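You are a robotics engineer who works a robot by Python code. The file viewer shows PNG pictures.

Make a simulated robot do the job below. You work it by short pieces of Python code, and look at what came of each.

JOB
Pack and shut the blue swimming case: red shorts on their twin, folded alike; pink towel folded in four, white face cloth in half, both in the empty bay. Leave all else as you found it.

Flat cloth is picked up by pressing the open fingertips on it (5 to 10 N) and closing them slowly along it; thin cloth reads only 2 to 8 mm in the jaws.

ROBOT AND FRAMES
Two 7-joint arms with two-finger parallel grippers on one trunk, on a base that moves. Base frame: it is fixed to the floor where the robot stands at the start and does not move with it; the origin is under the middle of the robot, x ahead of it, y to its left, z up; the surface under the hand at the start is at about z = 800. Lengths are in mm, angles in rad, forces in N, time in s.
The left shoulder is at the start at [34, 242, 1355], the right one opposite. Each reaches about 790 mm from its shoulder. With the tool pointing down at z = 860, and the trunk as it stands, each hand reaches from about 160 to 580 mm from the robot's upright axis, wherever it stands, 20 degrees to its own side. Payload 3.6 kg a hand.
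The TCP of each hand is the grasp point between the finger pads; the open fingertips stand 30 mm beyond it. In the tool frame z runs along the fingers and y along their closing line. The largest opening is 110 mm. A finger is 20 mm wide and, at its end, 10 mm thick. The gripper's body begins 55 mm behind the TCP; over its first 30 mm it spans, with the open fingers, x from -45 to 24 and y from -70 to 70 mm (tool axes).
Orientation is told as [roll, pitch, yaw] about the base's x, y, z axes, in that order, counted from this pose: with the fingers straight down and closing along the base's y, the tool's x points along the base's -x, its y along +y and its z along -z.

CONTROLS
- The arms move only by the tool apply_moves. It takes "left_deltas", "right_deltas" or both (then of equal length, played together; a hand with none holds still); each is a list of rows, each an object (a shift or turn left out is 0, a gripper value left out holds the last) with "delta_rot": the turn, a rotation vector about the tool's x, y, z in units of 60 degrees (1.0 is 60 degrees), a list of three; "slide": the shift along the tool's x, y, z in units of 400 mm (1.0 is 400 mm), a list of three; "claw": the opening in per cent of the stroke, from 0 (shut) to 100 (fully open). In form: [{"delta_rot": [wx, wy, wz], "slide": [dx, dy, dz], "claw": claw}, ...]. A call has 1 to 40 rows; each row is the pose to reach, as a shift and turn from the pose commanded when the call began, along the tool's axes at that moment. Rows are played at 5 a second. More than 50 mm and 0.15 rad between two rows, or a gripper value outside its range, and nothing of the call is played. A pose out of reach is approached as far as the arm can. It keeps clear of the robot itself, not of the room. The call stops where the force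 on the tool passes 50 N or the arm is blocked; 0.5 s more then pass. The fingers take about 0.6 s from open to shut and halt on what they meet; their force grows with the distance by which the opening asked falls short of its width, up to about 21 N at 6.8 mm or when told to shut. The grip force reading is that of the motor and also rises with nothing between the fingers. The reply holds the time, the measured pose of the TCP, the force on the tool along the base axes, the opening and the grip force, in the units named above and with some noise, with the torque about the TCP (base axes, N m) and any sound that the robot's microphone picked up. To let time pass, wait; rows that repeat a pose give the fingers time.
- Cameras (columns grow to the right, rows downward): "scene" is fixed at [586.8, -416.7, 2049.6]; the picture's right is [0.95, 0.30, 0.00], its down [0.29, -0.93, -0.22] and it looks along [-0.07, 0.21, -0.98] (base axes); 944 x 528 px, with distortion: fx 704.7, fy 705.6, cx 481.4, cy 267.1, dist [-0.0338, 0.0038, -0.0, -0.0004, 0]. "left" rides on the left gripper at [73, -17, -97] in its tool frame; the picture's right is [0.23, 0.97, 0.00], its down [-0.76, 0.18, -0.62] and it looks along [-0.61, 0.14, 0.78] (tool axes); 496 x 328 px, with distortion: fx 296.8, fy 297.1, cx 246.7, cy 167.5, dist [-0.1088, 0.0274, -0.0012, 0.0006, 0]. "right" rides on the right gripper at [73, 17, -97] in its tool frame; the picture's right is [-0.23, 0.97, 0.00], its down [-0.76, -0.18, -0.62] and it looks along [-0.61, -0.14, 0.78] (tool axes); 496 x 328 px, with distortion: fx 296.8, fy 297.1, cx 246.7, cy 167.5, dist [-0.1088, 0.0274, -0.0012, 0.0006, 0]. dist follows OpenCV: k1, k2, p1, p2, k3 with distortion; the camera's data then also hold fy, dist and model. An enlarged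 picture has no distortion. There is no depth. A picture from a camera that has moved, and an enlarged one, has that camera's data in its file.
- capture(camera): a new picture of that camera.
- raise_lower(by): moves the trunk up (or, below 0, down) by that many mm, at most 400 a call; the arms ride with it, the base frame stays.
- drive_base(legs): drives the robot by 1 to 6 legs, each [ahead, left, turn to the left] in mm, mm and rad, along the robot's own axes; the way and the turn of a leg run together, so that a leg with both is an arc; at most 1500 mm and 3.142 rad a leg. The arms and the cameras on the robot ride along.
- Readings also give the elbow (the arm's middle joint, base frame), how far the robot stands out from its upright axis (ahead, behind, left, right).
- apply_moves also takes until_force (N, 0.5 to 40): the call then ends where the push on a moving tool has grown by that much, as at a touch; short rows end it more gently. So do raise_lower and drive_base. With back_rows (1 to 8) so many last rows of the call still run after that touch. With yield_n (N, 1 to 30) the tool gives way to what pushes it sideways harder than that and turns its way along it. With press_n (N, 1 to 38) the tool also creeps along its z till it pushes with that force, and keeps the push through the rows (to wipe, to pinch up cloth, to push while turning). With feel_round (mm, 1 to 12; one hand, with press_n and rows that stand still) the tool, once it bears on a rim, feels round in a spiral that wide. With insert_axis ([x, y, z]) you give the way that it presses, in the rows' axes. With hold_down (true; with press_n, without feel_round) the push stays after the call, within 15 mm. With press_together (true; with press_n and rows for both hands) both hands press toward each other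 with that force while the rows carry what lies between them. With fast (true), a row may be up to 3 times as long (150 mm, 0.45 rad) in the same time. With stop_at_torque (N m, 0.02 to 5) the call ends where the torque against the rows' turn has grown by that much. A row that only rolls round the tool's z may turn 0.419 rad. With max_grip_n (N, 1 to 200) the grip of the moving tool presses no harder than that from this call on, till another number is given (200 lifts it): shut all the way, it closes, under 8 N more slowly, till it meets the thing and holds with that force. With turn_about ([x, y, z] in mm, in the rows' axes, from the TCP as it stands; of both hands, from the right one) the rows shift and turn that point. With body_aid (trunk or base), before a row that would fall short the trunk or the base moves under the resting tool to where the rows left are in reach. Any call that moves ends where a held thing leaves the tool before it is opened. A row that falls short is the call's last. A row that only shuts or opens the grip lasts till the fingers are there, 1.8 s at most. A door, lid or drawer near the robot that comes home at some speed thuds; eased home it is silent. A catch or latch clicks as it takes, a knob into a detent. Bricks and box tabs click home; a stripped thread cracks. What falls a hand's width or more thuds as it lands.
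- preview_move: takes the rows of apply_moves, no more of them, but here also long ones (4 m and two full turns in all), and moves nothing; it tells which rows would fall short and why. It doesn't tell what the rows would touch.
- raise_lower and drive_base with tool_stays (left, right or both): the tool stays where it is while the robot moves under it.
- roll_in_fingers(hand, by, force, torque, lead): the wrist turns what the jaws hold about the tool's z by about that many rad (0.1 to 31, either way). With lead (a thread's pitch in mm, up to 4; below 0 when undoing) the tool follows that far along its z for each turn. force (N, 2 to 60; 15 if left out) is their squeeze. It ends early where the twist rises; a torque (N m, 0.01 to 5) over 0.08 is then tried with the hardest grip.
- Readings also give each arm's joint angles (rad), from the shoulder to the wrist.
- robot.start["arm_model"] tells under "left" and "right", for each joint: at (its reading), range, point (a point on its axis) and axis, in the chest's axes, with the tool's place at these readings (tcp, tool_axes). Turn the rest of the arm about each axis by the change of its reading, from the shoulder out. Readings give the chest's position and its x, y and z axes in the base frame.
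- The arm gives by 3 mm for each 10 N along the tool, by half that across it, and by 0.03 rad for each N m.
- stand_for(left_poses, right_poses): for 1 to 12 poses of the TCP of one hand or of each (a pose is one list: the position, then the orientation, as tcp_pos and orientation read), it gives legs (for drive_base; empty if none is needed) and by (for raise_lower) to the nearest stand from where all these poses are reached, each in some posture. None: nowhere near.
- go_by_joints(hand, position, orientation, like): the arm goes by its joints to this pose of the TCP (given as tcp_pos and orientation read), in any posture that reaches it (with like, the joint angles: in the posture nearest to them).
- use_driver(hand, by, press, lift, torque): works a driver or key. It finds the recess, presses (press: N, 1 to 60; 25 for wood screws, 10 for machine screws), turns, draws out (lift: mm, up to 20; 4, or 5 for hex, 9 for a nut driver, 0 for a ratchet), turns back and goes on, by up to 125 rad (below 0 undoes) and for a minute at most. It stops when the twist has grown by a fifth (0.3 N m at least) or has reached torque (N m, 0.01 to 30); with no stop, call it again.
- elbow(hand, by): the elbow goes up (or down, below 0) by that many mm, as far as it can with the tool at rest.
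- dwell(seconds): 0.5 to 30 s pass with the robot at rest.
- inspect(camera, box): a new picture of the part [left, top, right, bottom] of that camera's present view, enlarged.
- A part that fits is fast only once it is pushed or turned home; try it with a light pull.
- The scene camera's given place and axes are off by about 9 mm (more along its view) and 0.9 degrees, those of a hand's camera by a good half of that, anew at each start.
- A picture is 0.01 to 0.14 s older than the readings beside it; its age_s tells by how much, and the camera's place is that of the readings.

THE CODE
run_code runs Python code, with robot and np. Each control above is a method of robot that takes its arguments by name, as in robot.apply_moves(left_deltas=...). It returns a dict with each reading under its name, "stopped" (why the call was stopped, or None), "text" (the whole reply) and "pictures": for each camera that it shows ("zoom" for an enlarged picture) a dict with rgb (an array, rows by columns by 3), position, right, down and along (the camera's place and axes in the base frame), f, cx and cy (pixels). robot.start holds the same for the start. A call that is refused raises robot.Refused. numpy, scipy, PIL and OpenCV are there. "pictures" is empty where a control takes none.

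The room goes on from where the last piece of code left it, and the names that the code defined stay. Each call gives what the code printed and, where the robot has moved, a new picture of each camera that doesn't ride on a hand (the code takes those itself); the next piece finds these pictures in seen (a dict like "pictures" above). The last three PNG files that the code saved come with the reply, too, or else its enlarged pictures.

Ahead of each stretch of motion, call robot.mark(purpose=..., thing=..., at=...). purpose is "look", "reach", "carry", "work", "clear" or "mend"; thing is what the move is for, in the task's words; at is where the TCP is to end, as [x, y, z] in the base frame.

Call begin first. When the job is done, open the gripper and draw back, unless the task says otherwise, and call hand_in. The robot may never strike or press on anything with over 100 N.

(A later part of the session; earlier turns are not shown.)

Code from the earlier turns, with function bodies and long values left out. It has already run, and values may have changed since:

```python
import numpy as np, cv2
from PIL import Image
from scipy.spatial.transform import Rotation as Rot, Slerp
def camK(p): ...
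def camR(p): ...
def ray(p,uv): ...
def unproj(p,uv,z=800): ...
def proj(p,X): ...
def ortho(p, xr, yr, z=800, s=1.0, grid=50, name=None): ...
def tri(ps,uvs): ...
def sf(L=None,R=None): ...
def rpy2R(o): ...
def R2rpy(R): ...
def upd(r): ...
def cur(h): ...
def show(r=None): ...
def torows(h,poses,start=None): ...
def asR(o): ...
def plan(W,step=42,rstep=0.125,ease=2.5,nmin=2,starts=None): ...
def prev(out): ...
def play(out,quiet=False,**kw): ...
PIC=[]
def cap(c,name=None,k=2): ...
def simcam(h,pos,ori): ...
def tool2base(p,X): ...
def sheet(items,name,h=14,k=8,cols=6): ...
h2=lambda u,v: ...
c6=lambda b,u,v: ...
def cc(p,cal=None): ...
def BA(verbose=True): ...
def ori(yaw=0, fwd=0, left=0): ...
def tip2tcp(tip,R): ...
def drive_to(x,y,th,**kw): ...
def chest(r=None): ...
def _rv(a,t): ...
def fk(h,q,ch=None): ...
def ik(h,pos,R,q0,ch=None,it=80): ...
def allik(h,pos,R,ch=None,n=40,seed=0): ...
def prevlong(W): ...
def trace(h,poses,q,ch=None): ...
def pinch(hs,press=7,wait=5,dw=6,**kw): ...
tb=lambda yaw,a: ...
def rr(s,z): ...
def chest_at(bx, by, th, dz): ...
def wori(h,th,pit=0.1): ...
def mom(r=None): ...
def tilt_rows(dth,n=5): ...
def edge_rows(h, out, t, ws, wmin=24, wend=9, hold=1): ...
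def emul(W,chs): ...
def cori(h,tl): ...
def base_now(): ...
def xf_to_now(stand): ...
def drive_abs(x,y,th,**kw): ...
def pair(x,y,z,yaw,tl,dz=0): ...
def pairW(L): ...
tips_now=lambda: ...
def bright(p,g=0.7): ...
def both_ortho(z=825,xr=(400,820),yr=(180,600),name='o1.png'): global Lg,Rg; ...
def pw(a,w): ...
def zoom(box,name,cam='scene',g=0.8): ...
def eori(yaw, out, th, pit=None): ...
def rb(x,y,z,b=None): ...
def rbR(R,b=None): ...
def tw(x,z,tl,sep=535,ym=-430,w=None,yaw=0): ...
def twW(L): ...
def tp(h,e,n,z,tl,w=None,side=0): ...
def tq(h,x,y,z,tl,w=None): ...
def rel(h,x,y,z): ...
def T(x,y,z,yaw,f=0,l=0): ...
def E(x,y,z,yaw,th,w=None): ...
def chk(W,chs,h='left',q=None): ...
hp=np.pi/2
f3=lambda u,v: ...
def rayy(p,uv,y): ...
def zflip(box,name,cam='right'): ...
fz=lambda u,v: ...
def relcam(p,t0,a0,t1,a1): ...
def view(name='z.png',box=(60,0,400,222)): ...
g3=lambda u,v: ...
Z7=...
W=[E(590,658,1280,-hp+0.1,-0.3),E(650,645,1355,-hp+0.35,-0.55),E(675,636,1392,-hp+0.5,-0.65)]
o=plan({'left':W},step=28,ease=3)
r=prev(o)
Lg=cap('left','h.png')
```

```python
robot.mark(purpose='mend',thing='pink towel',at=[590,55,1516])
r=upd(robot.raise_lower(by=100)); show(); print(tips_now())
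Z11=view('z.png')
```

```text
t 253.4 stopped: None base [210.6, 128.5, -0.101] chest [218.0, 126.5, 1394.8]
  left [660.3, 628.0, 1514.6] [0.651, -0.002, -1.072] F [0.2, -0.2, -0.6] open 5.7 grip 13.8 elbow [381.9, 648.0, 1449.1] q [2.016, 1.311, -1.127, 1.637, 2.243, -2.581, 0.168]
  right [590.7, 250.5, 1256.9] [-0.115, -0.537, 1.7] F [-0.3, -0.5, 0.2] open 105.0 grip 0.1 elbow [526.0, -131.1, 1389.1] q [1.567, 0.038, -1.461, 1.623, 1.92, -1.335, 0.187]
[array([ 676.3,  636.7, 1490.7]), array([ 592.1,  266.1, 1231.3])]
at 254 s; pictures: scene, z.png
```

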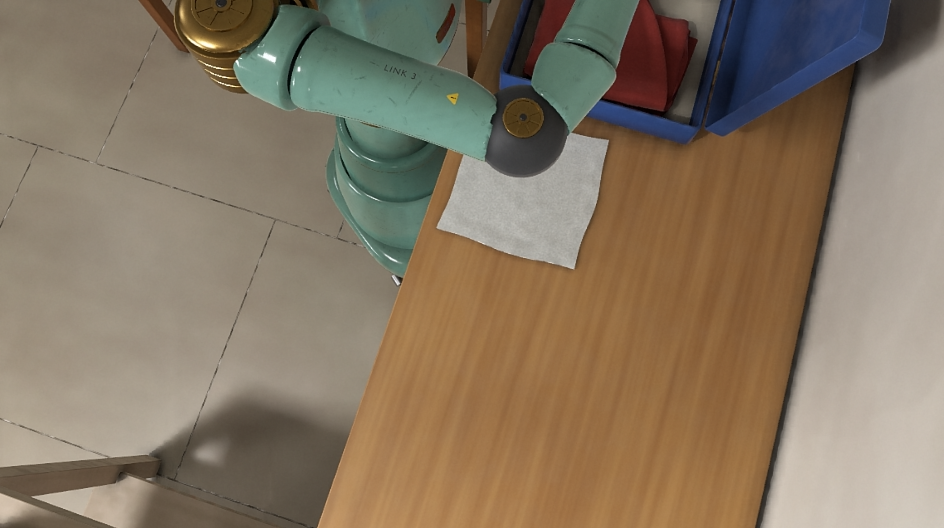

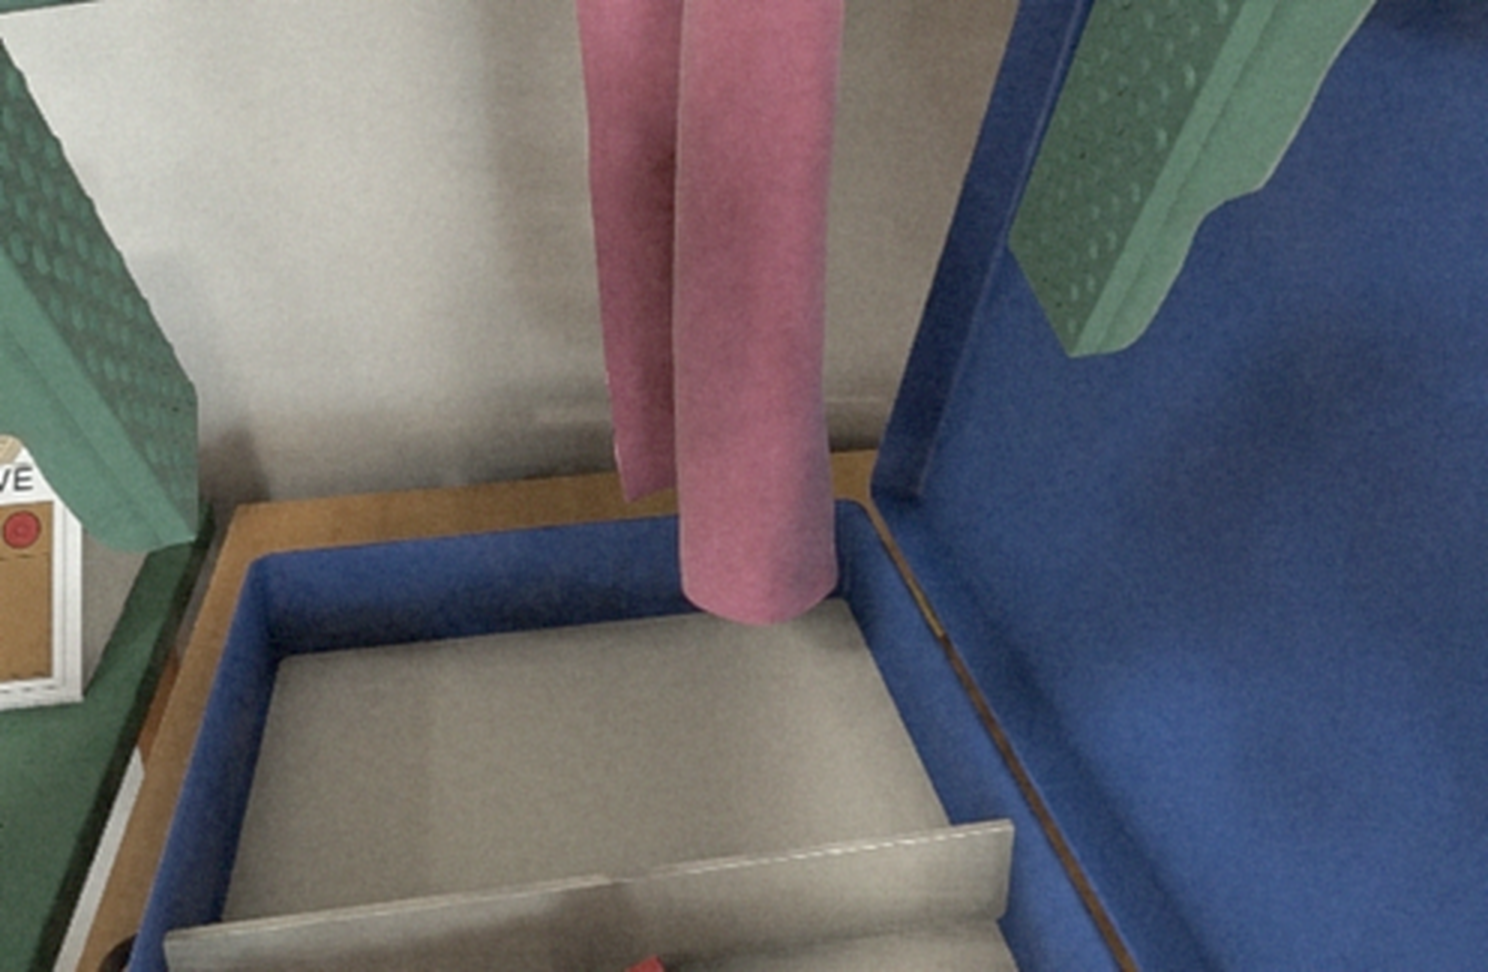

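```python
ST2=(190,-480,0.0)
ch=chest_at(*ST2,42)
W=[E(595,60,1490,-0.97,-0.65),E(600,-100,1440,-0.4,-0.35),E(600,-200,1385,0,-0.1),E(600,-330,1315,0,0),E(600,-545,1265,0,0.2),E(600,-640,1100,0,0.3),E(600,-500,1010,0,0.15),E(600,-370,870,0,0.05),E(600,-385,825,0,0.1),E(600,-385,800,0,0.3)]
chk(W,[ch]*len(W))
robot.mark(purpose='mend',thing='pink towel',at=[585,55,1515])
r=drive_abs(*ST2); print(tips_now())
Lg=cap('left'); Rg=cap('right')
Image.fromarray(np.hstack([Lg['rgb'],Rg['rgb'][::-1,::-1]])).resize((1984,656),Image.LANCZOS).save('h.png')
```

```text
left hand would fall short: row 4, 5, 6, 7, 8, 9, 10 (row 4: the arm would meet the other arm; short by 17.0 mm and 0.017 rad; another posture of the arm reaches the last pose; with body_aid the robot looks for a place from which the rows are in reach)
[ 580.   50. 1514.] [ 2.   1.3 -1.2  1.7  2.3 -2.6  0.2] 0.0 [ 304.   58. 1451.] wr 441.0
[ 596. -109. 1468.] [ 2.4  0.9 -1.9  1.7  2.9 -2.7  1.4] 0.0 [ 360.   -1. 1542.] wr 439.0
[ 600. -203. 1415.] [ 2.3  0.8 -1.9  1.7  2.8 -2.3  1.7] 0.0 [ 396.  -26. 1542.] wr 436.0
[ 600. -330. 1345.] [ 2.1  0.6 -1.8  1.8  2.6 -1.9  1.8] 0.0 [ 457.  -79. 1519.] wr 418.0
[ 600. -539. 1294.] [ 1.9  0.1 -1.7  1.5  2.4 -1.6  1.9] 0.0001 [ 517. -224. 1482.] wr 473.0
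[ 600. -631. 1129.] [ 1.5 -0.1 -1.8  1.3  1.9 -1.3  1.7] 0.0002 [ 522. -302. 1364.] wr 518.0
[ 600. -496. 1040.] [ 1.4  0.2 -1.9  1.5  1.8 -1.2  1.7] 0.0 [ 522. -210. 1335.] wr 478.0
[ 600. -369.  900.] [ 1.2  0.3 -2.   1.3  1.6 -1.1  1.5] 0.0001 [ 489. -157. 1265.] wr 506.0
[ 600. -382.  855.] [ 1.1  0.3 -2.   1.1  1.6 -0.9  1.3] 0.0004 [ 476. -180. 1231.] wr 536.0
[ 600. -376.  829.] [ 0.9  0.3 -1.9  1.   1.7 -0.7  0.9] 0.0 [ 453. -165. 1205.] wr 551.0
t 258.9 stopped: None base [191.7, -480.2, 0.001] chest [200.1, -480.7, 1394.9]
  left [586.9, 64.4, 1515.2] [0.651, -0.002, -0.967] F [0.2, 0.0, -0.7] open 5.7 grip 13.9 elbow [309.2, 55.0, 1448.9] q [2.018, 1.311, -1.127, 1.637, 2.244, -2.583, 0.169]
  right [557.3, -318.2, 1257.5] [-0.115, -0.538, 1.805] F [0.1, -0.2, 0.2] open 105.0 grip 0.0 elbow [533.1, -704.9, 1389.0] q [1.567, 0.038, -1.461, 1.623, 1.922, -1.335, 0.188]
base [190.425, -480.732, 0.003]
[array([ 601.9,   74.7, 1491.3]), array([ 557.1, -302.5, 1231.9])]
at 259 s; pictures: scene, h.png
```

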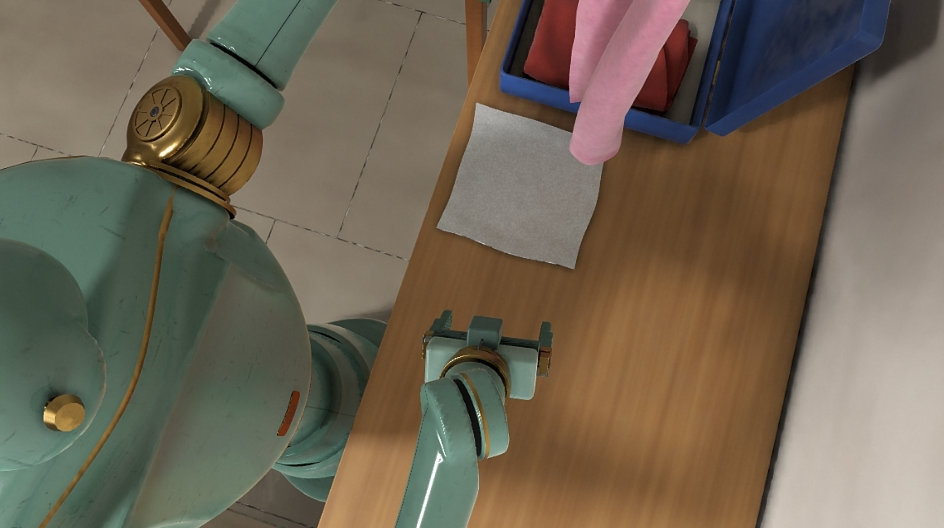

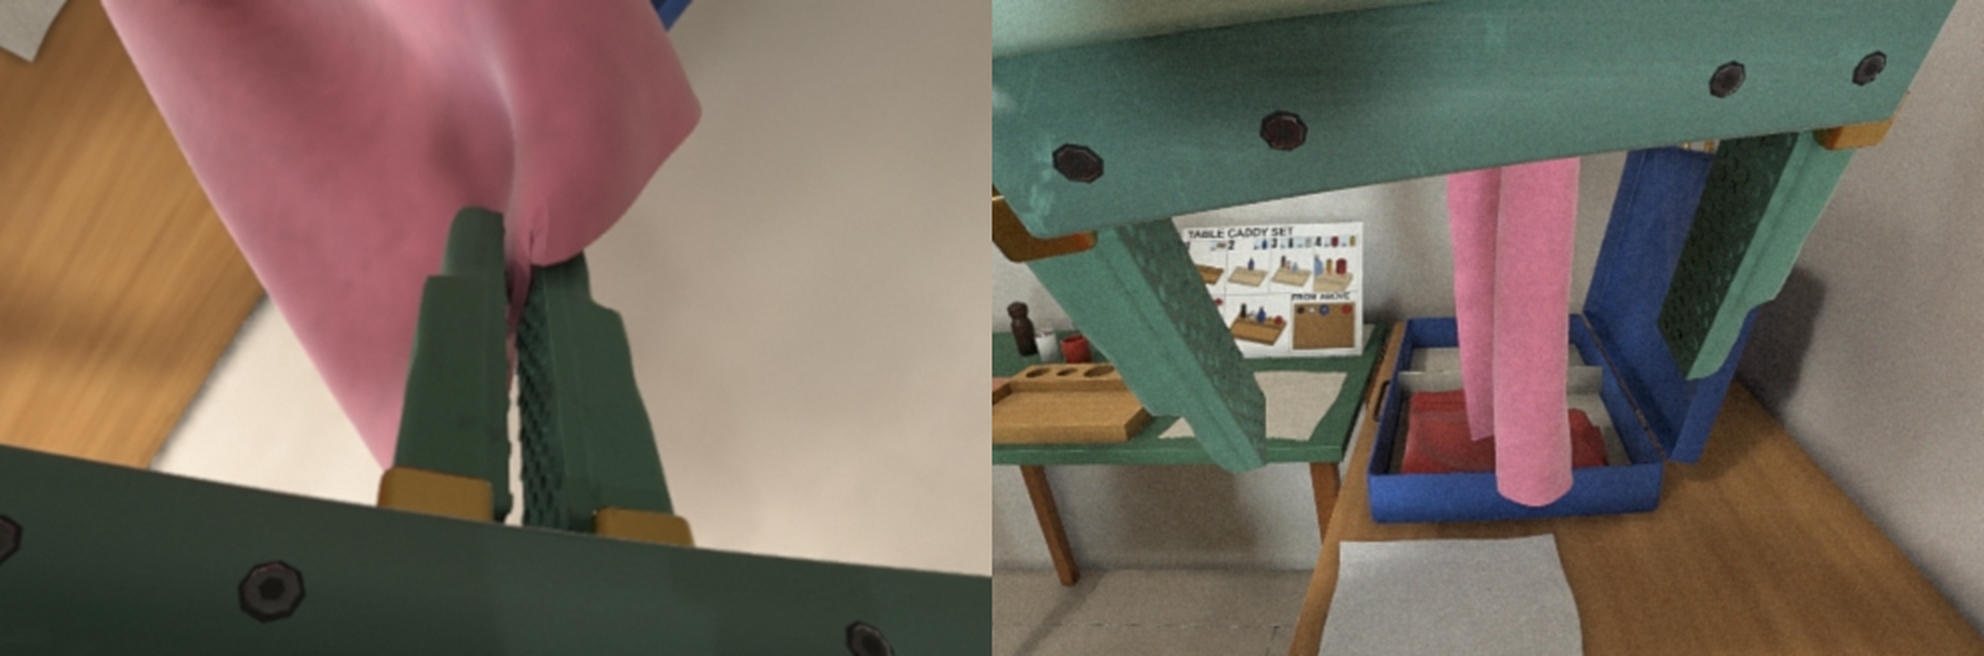

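```python
S2=cap('scene'); Rg=cap('right')
f2=lambda u,v:((992-u)/2-0.5,(656-v)/2-0.5)
Zs=zoom([530,40,690,180],'z.png','scene')
Zr=view('z2.png',(185,55,295,127))
print(Zs['rgb'].shape)
print(tri([cc(S2),cc(Rg)],[(572,101),f2(481,441)]),tri([cc(S2),cc(Rg)],[(592,165),f2(543,506)]))
# earlier pictures that look to the right of the table
idx=[i for i,p in enumerate(PIC) if p['cam']!='scene' and p['along'][1]<-0.45 and p['position'][1]<250]
print([(i,PIC[i]['cam'],np.round(PIC[i]['position']).tolist(),np.round(PIC[i]['along'],1).tolist()) for i in idx])
```

```text
(523, 944, 3)
(array([554.7, 145.4, 940.2]), [np.float64(6.7968159744084815), np.float64(6.796815974408267)]) (array([618.5,  54.9, 917.3]), [np.float64(8.348298467706936), np.float64(8.348298467706838)])
[(9, 'left', [543.0, -143.0, 967.0], [0.1, -0.6, -0.8]), (11, 'left', [538.0, -144.0, 930.0], [0.1, -0.6, -0.8]), (14, 'left', [419.0, -143.0, 1052.0], [0.1, -0.6, -0.8]), (17, 'left', [535.0, -139.0, 1047.0], [0.1, -0.6, -0.8]), (20, 'left', [582.0, -133.0, 945.0], [0.2, -0.6, -0.8]), (23, 'left', [595.0, -130.0, 972.0], [0.3, -0.6, -0.7]), (26, 'left', [612.0, -196.0, 929.0], [0.3, -0.6, -0.7]), (29, 'left', [631.0, -193.0, 1013.0], [0.3, -0.6, -0.7]), (60, 'left', [639.0, 186.0, 1244.0], [0.7, -0.6, -0.4]), (71, 'left', [589.0, -74.0, 1374.0], [0.4, -0.6, -0.7]), (74, 'left', [710.0, -91.0, 1115.0], [0.4, -0.6, -0.7]), (84, 'left', [636.0, -89.0, 1310.0], [0.3, -0.6, -0.7]), (86, 'left', [636.0, -78.0, 1311.0], [0.3, -0.6, -0.7]), (88, 'left', [710.0, -78.0, 1109.0], [0.4, -0.6, -0.7]), (91, 'left', [602.0, -79.0, 989.0], [0.1, -0.6, -0.8]), (94, 'left', [587.0, -84.0, 945.0], [0.1, -0.6, -0.8]), (97, 'left', [560.0, -82.0, 1040.0], [0.2, -0.6, -0.8]), (101, 'left', [560.0, -82.0, 1040.0], [0.2, -0.6, -0.8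]), (107, 'left', [551.0, 232.0, 1536.0], [0.7, -0.5, -0.5])]
at 263 s; pictures: z.png, z2.png
```

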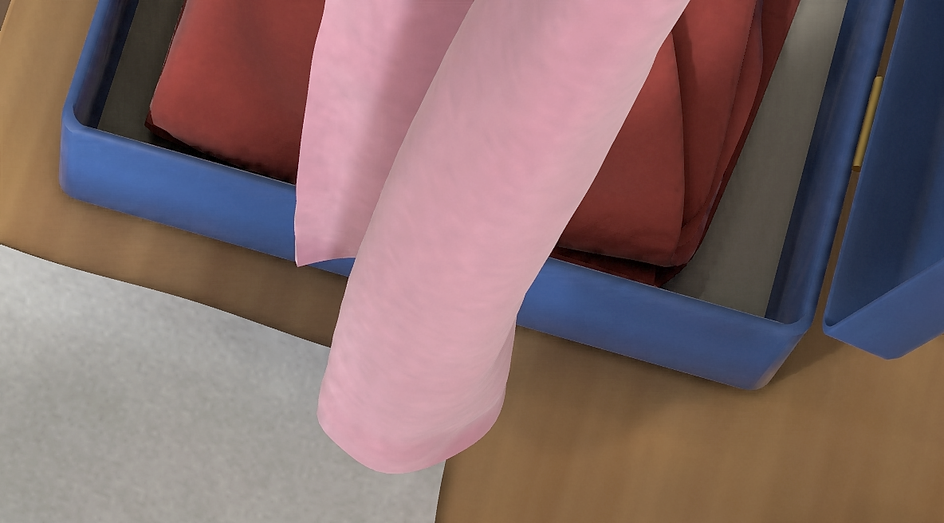

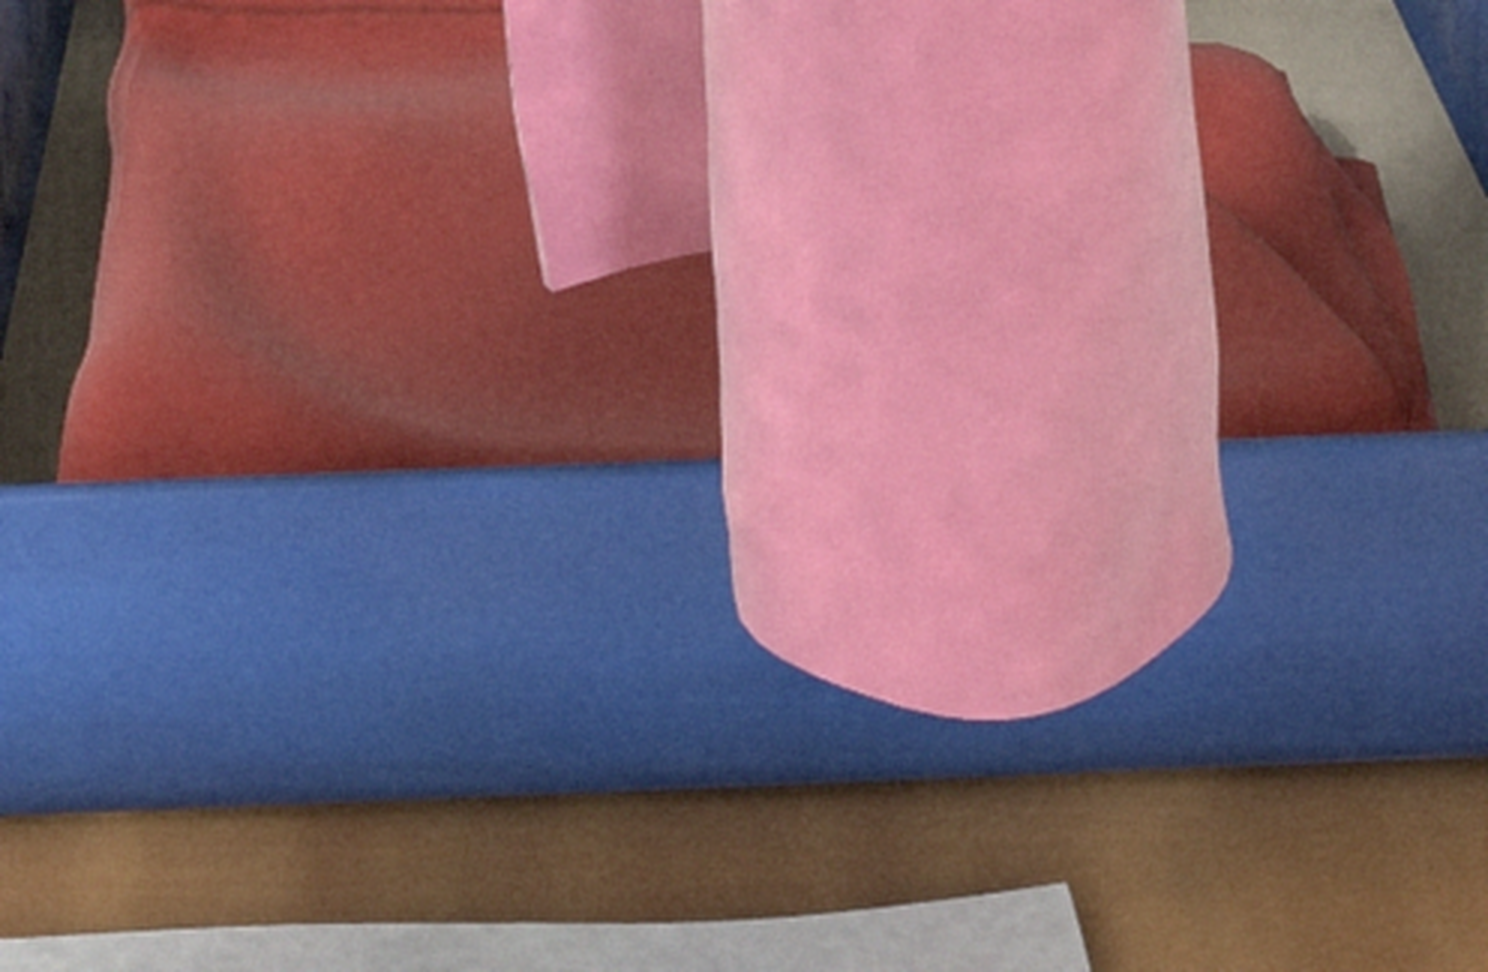

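```python
ims=[bright(PIC[i])['rgb'][::-1,::-1] for i in (60,71,84,107)]
Image.fromarray(np.vstack([np.hstack(ims[:2]),np.hstack(ims[2:])])).resize((1984,1312),Image.LANCZOS).save('z.png')
Image.fromarray(S2['rgb']).save('s.png')
print([(i,p['cam'],np.round(p['position']).tolist(),np.round(p['along'],1).tolist()) for i,p in enumerate(PIC) if p['cam']=='right' and i<12])
```

```text
[(2, 'right', [384.0, -291.0, 1142.0], [0.6, -0.1, -0.8]), (4, 'right', [384.0, -290.0, 1142.0], [0.6, -0.1, -0.8]), (6, 'right', [529.0, -596.0, 1142.0], [0.6, -0.1, -0.8]), (10, 'right', [421.0, -728.0, 966.0], [0.1, 0.6, -0.8])]
at 263 s; pictures: z.png, s.png
```

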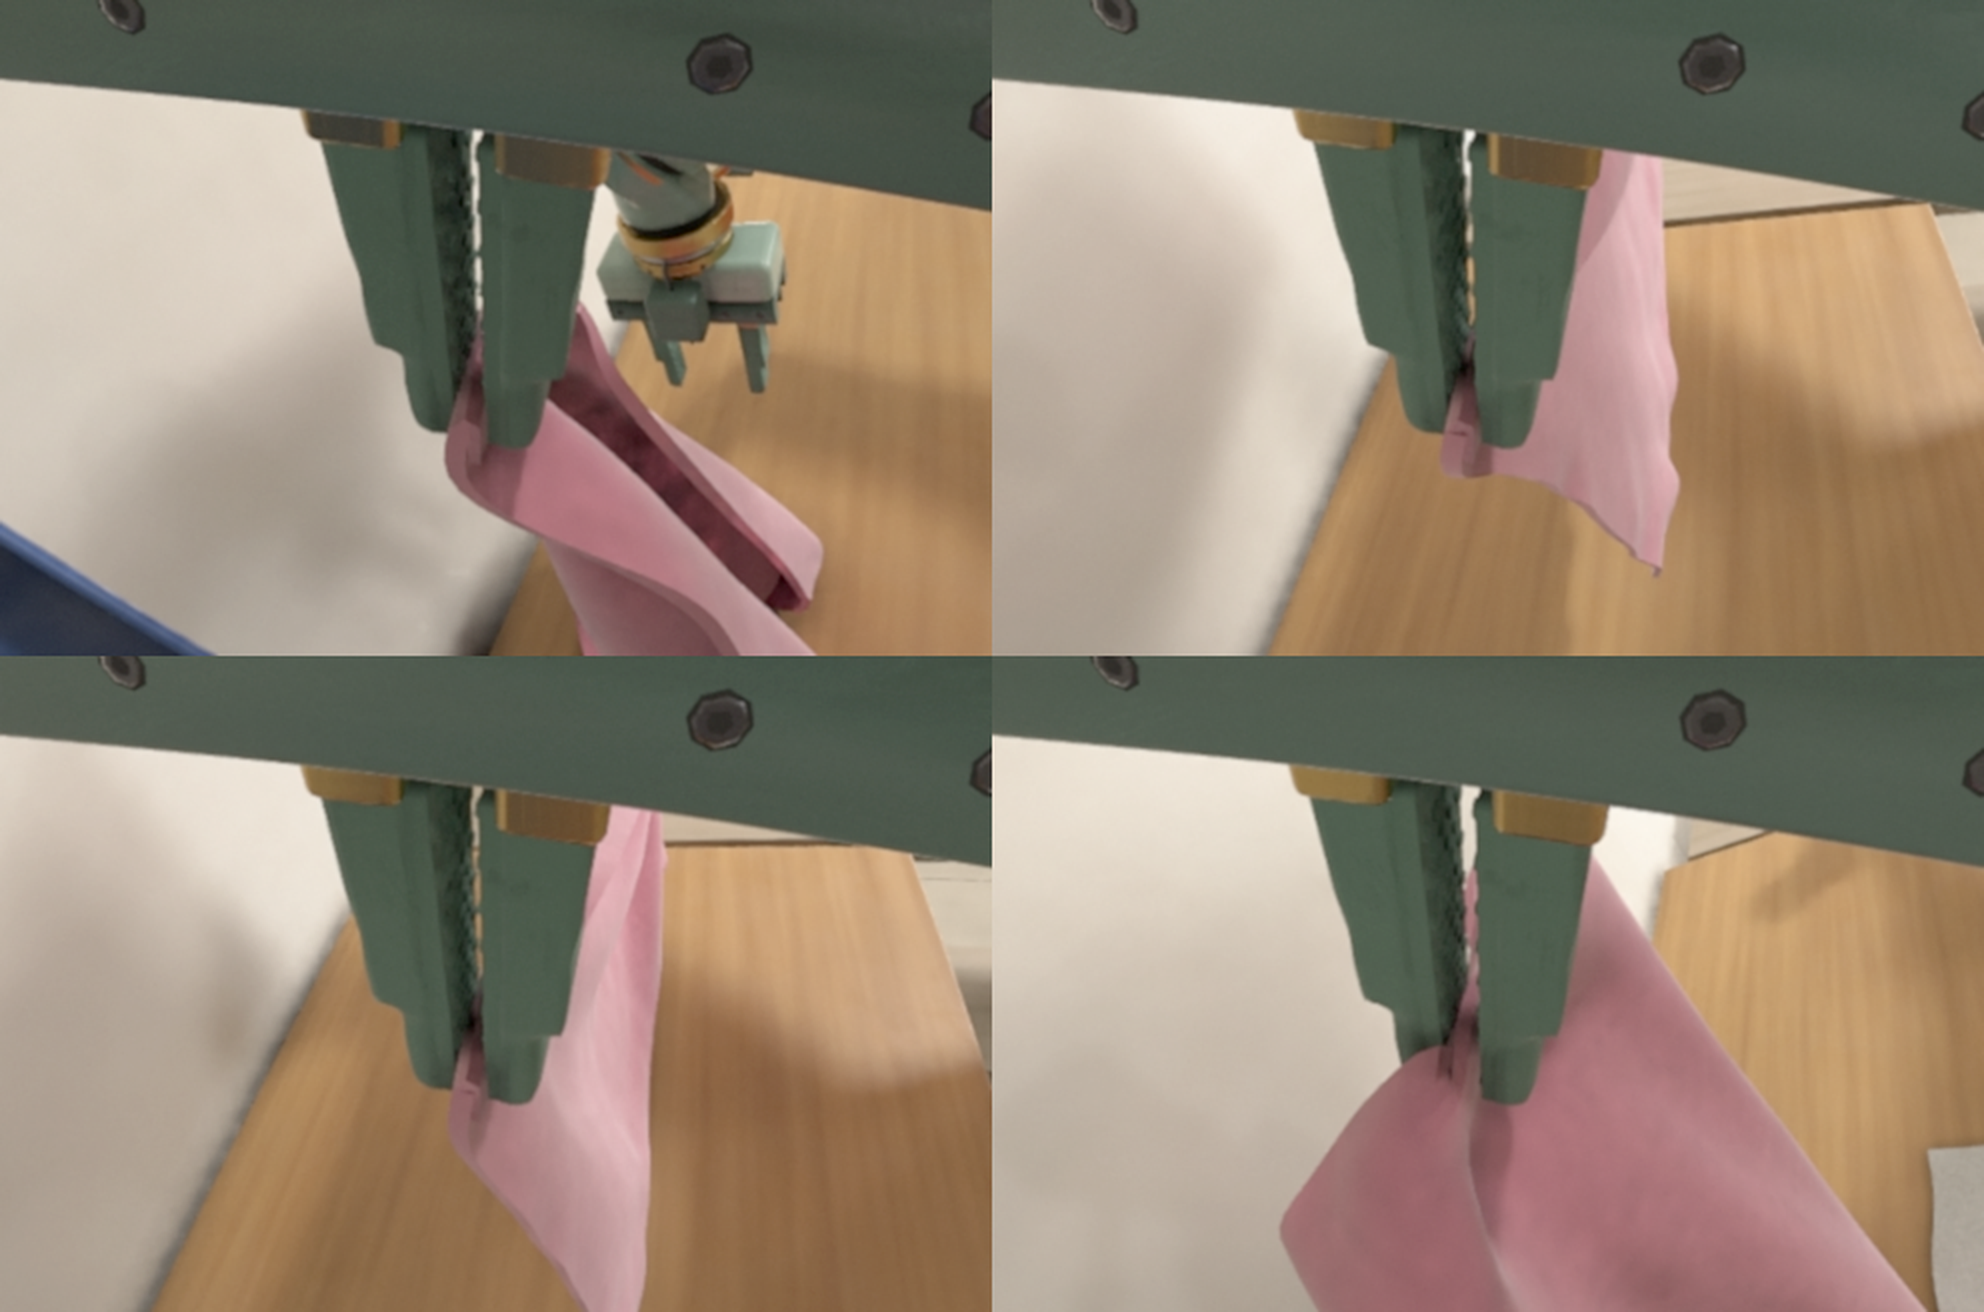

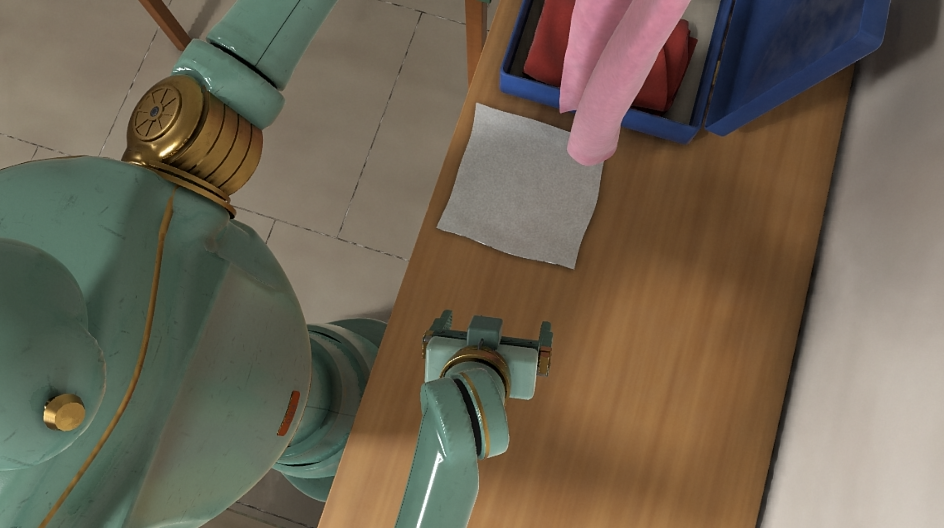

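```python
Rv=ori(np.pi/2,0.1,0.35); pv=np.array([540,-850,1090.])
WL=[E(602,-90,1455,-0.4,-0.4),E(602,-240,1402,0.15,-0.15)]
WR=[([560,-620,1190],ori(np.pi/2+0.1,0.08,0.45),90),(pv,Rv,80)]
robot.mark(purpose='mend',thing='pink towel',at=WL[-1][0].round().tolist())
o=plan({'left':WL,'right':WR},step=40,rstep=0.085,ease=3.5)
r=prev(o)
if 'every row' in r['text']:
    play(o)
```

```text
18 rows; left hand would fall short: row 14, 15, 16, 17, 18 (row 14: joint 5 at its end (1 is at the shoulder); short by 8.0 mm and 0.017 rad; another posture of the arm reaches the last pose; with body_aid the robot looks for a place from which the rows are in reach)
at 263 s; pictures: scene
```

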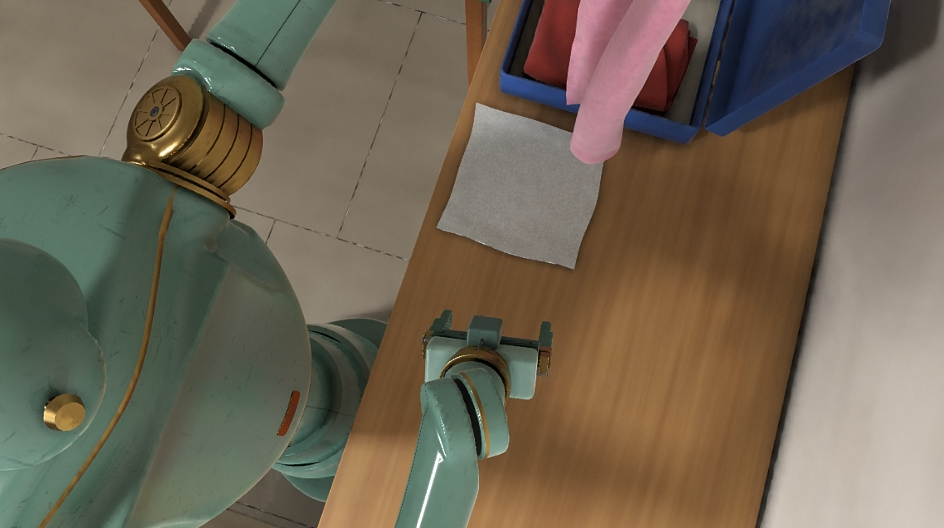

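```python
Z12=view('z.png',(0,0,496,328)); print(tips_now()); S3=cap('scene','s.png',k=1)
```

```text
[array([ 601.9,   74.7, 1491.3]), array([ 557.1, -302.5, 1231.9])]
at 265 s; pictures: z.png, s.png
```

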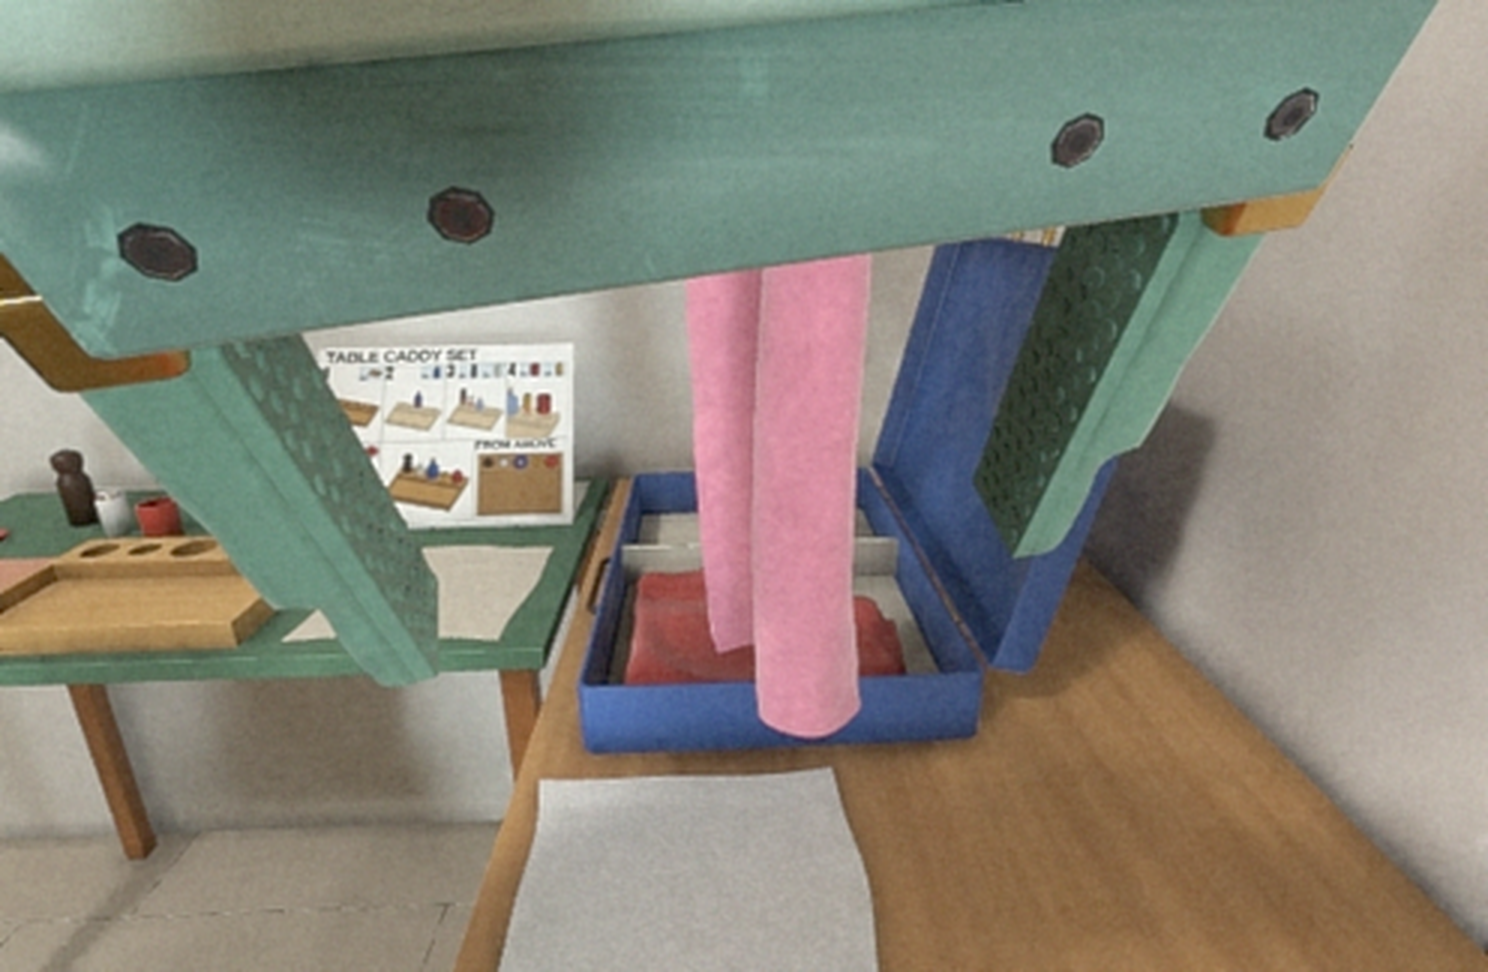

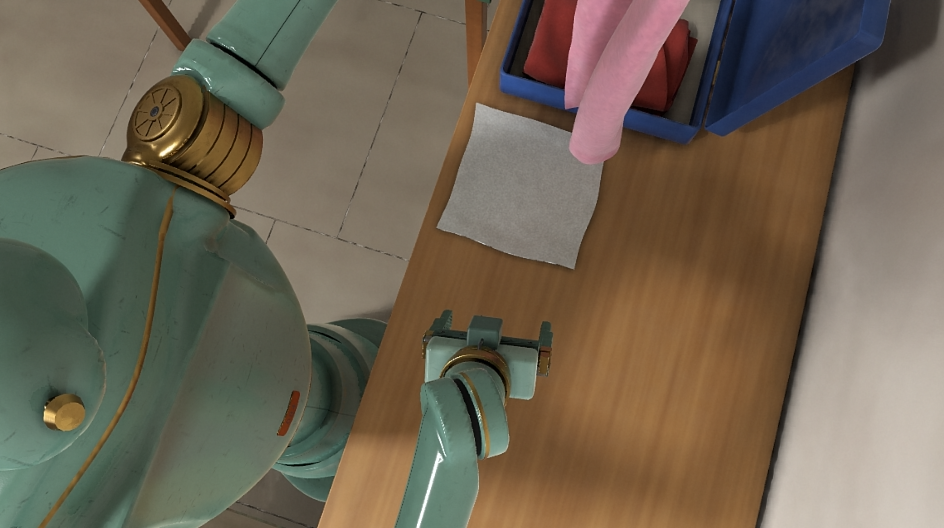

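```python
def EF(x,y,z,yaw,th,f,w=None):
    o_=np.array([-np.sin(yaw),np.cos(yaw),0]); R=Rot.from_rotvec([0,-f,0]).as_matrix()@eori(yaw,o_,th); return (tip2tcp([x,y,z],R),R,w)
best=None
for (th,f,yw) in [(0.05,0.0,0.15),(0.05,0.12,0.15),(0.1,0.2,0.15),(0.1,0.25,0.0)]:
    WL=[EF(612,-90,1450,-0.4,-0.3,f*0.7),EF(615,-240,1400,yw,th,f)]
    o=plan({'left':WL,'right':WR},step=40,rstep=0.085,ease=3.5)
    print(th,f,yw); r=prev(o)
    if 'every row' in r['text']: best=(th,f,yw); break
if best:
    robot.mark(purpose='mend',thing='pink towel',at=WL[-1][0].round().tolist())
    play(o)
```

```text
0.05 0.0 0.15
19 rows; left hand would fall short: row 15, 16, 17 (row 15: joint 5 at its end (1 is at the shoulder); short by 18.0 mm and 0.087 rad; another posture of the arm reaches the last pose; with body_aid the robot looks for a place from which the rows are in reach)
0.05 0.12 0.15
19 rows; every row is in reach
t 269.3 stopped: None base [191.7, -479.9, 0.001] chest [199.9, -481.6, 1394.3]
  left [610.5, -239.9, 1430.1] [-0.068, -0.122, 0.15] F [0.3, -0.3, -0.5] open 5.5 grip 13.9 elbow [380.1, -33.2, 1565.0] q [2.461, 0.803, -2.004, 1.749, 2.723, -1.916, 1.611]
  right [539.3, -850.6, 1090.0] [-0.107, -0.351, 1.59] F [-0.3, -0.1, 0.2] open 80.0 grip 0.0 elbow [274.0, -1031.0, 1369.1] q [1.112, 1.475, -1.48, 1.983, 1.974, -1.148, -0.85]
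  > left joints allow a turn about the tool's z of: [5.236, -1.745]
  > right joints allow a turn about the tool's z of: [3.84, -2.094]
at 269 s; pictures: scene
```

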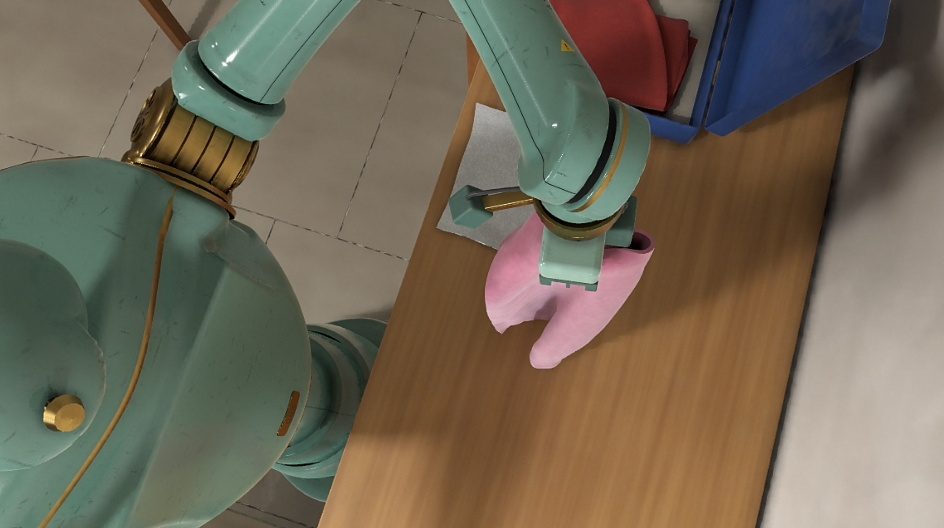

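```python
Zs=zoom([440,230,700,380],'z2.png','scene')
Z12=view('z.png',(80,20,400,232)); print(tips_now())
```

```text
[array([ 614.4, -241.4, 1400.4]), array([ 542.3, -840.3, 1062. ])]
at 272 s; pictures: z2.png, z.png
```

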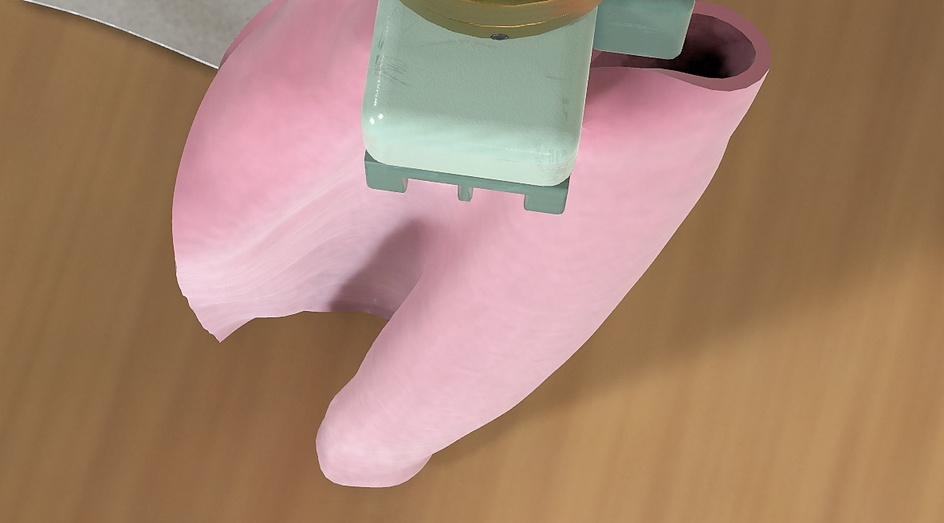

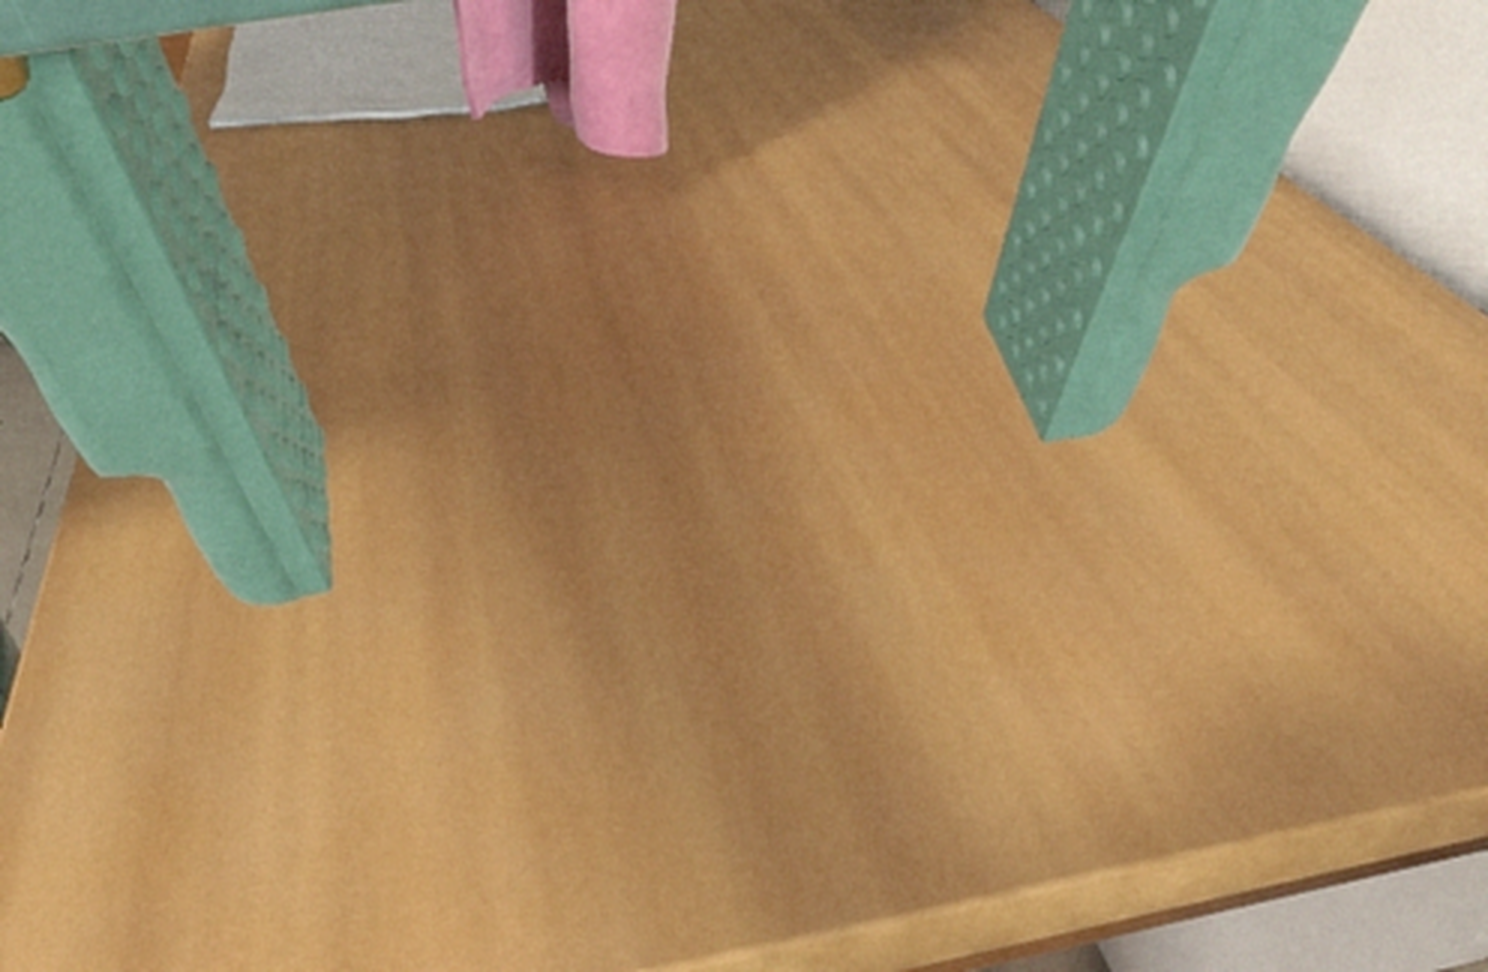

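```python
W=[EF(610,-285,1372,0.25,0.08,0.16),EF(598,-360,1340,0.2,0.1,0.12),EF(595,-450,1305,0.08,0.12,0.06),EF(597,-520,1282,0.0,0.15,0.0)]
robot.mark(purpose='work',thing='pink towel',at=W[-1][0].round().tolist())
o=plan({'left':W},step=22,ease=2.5)
r=prev(o)
if 'every row' in r['text']:
    play(o); Zs=zoom([420,260,680,460],'z2.png','scene'); Z12=view('z.png',(80,20,400,232))
```

```text
16 rows; every row is in reach
t 276.4 stopped: None base [191.7, -479.9, 0.001] chest [200.2, -481.8, 1394.3]
  left [598.2, -515.3, 1311.2] [-0.15, 0.0, 0.005] F [0.4, 0.4, -0.3] open 5.5 grip 13.7 elbow [497.2, -217.0, 1535.9] q [2.093, 0.159, -1.85, 1.58, 2.538, -1.485, 1.73]
  right [539.8, -850.9, 1089.5] [-0.107, -0.351, 1.59] F [-0.2, 0.1, 0.1] open 80.0 grip 0.0 elbow [274.9, -1030.8, 1369.1] q [1.112, 1.475, -1.48, 1.981, 1.972, -1.148, -0.852]
  > left joints allow a turn about the tool's z of: [5.585, -1.571]
at 277 s; pictures: scene, z2.png, z.png
```

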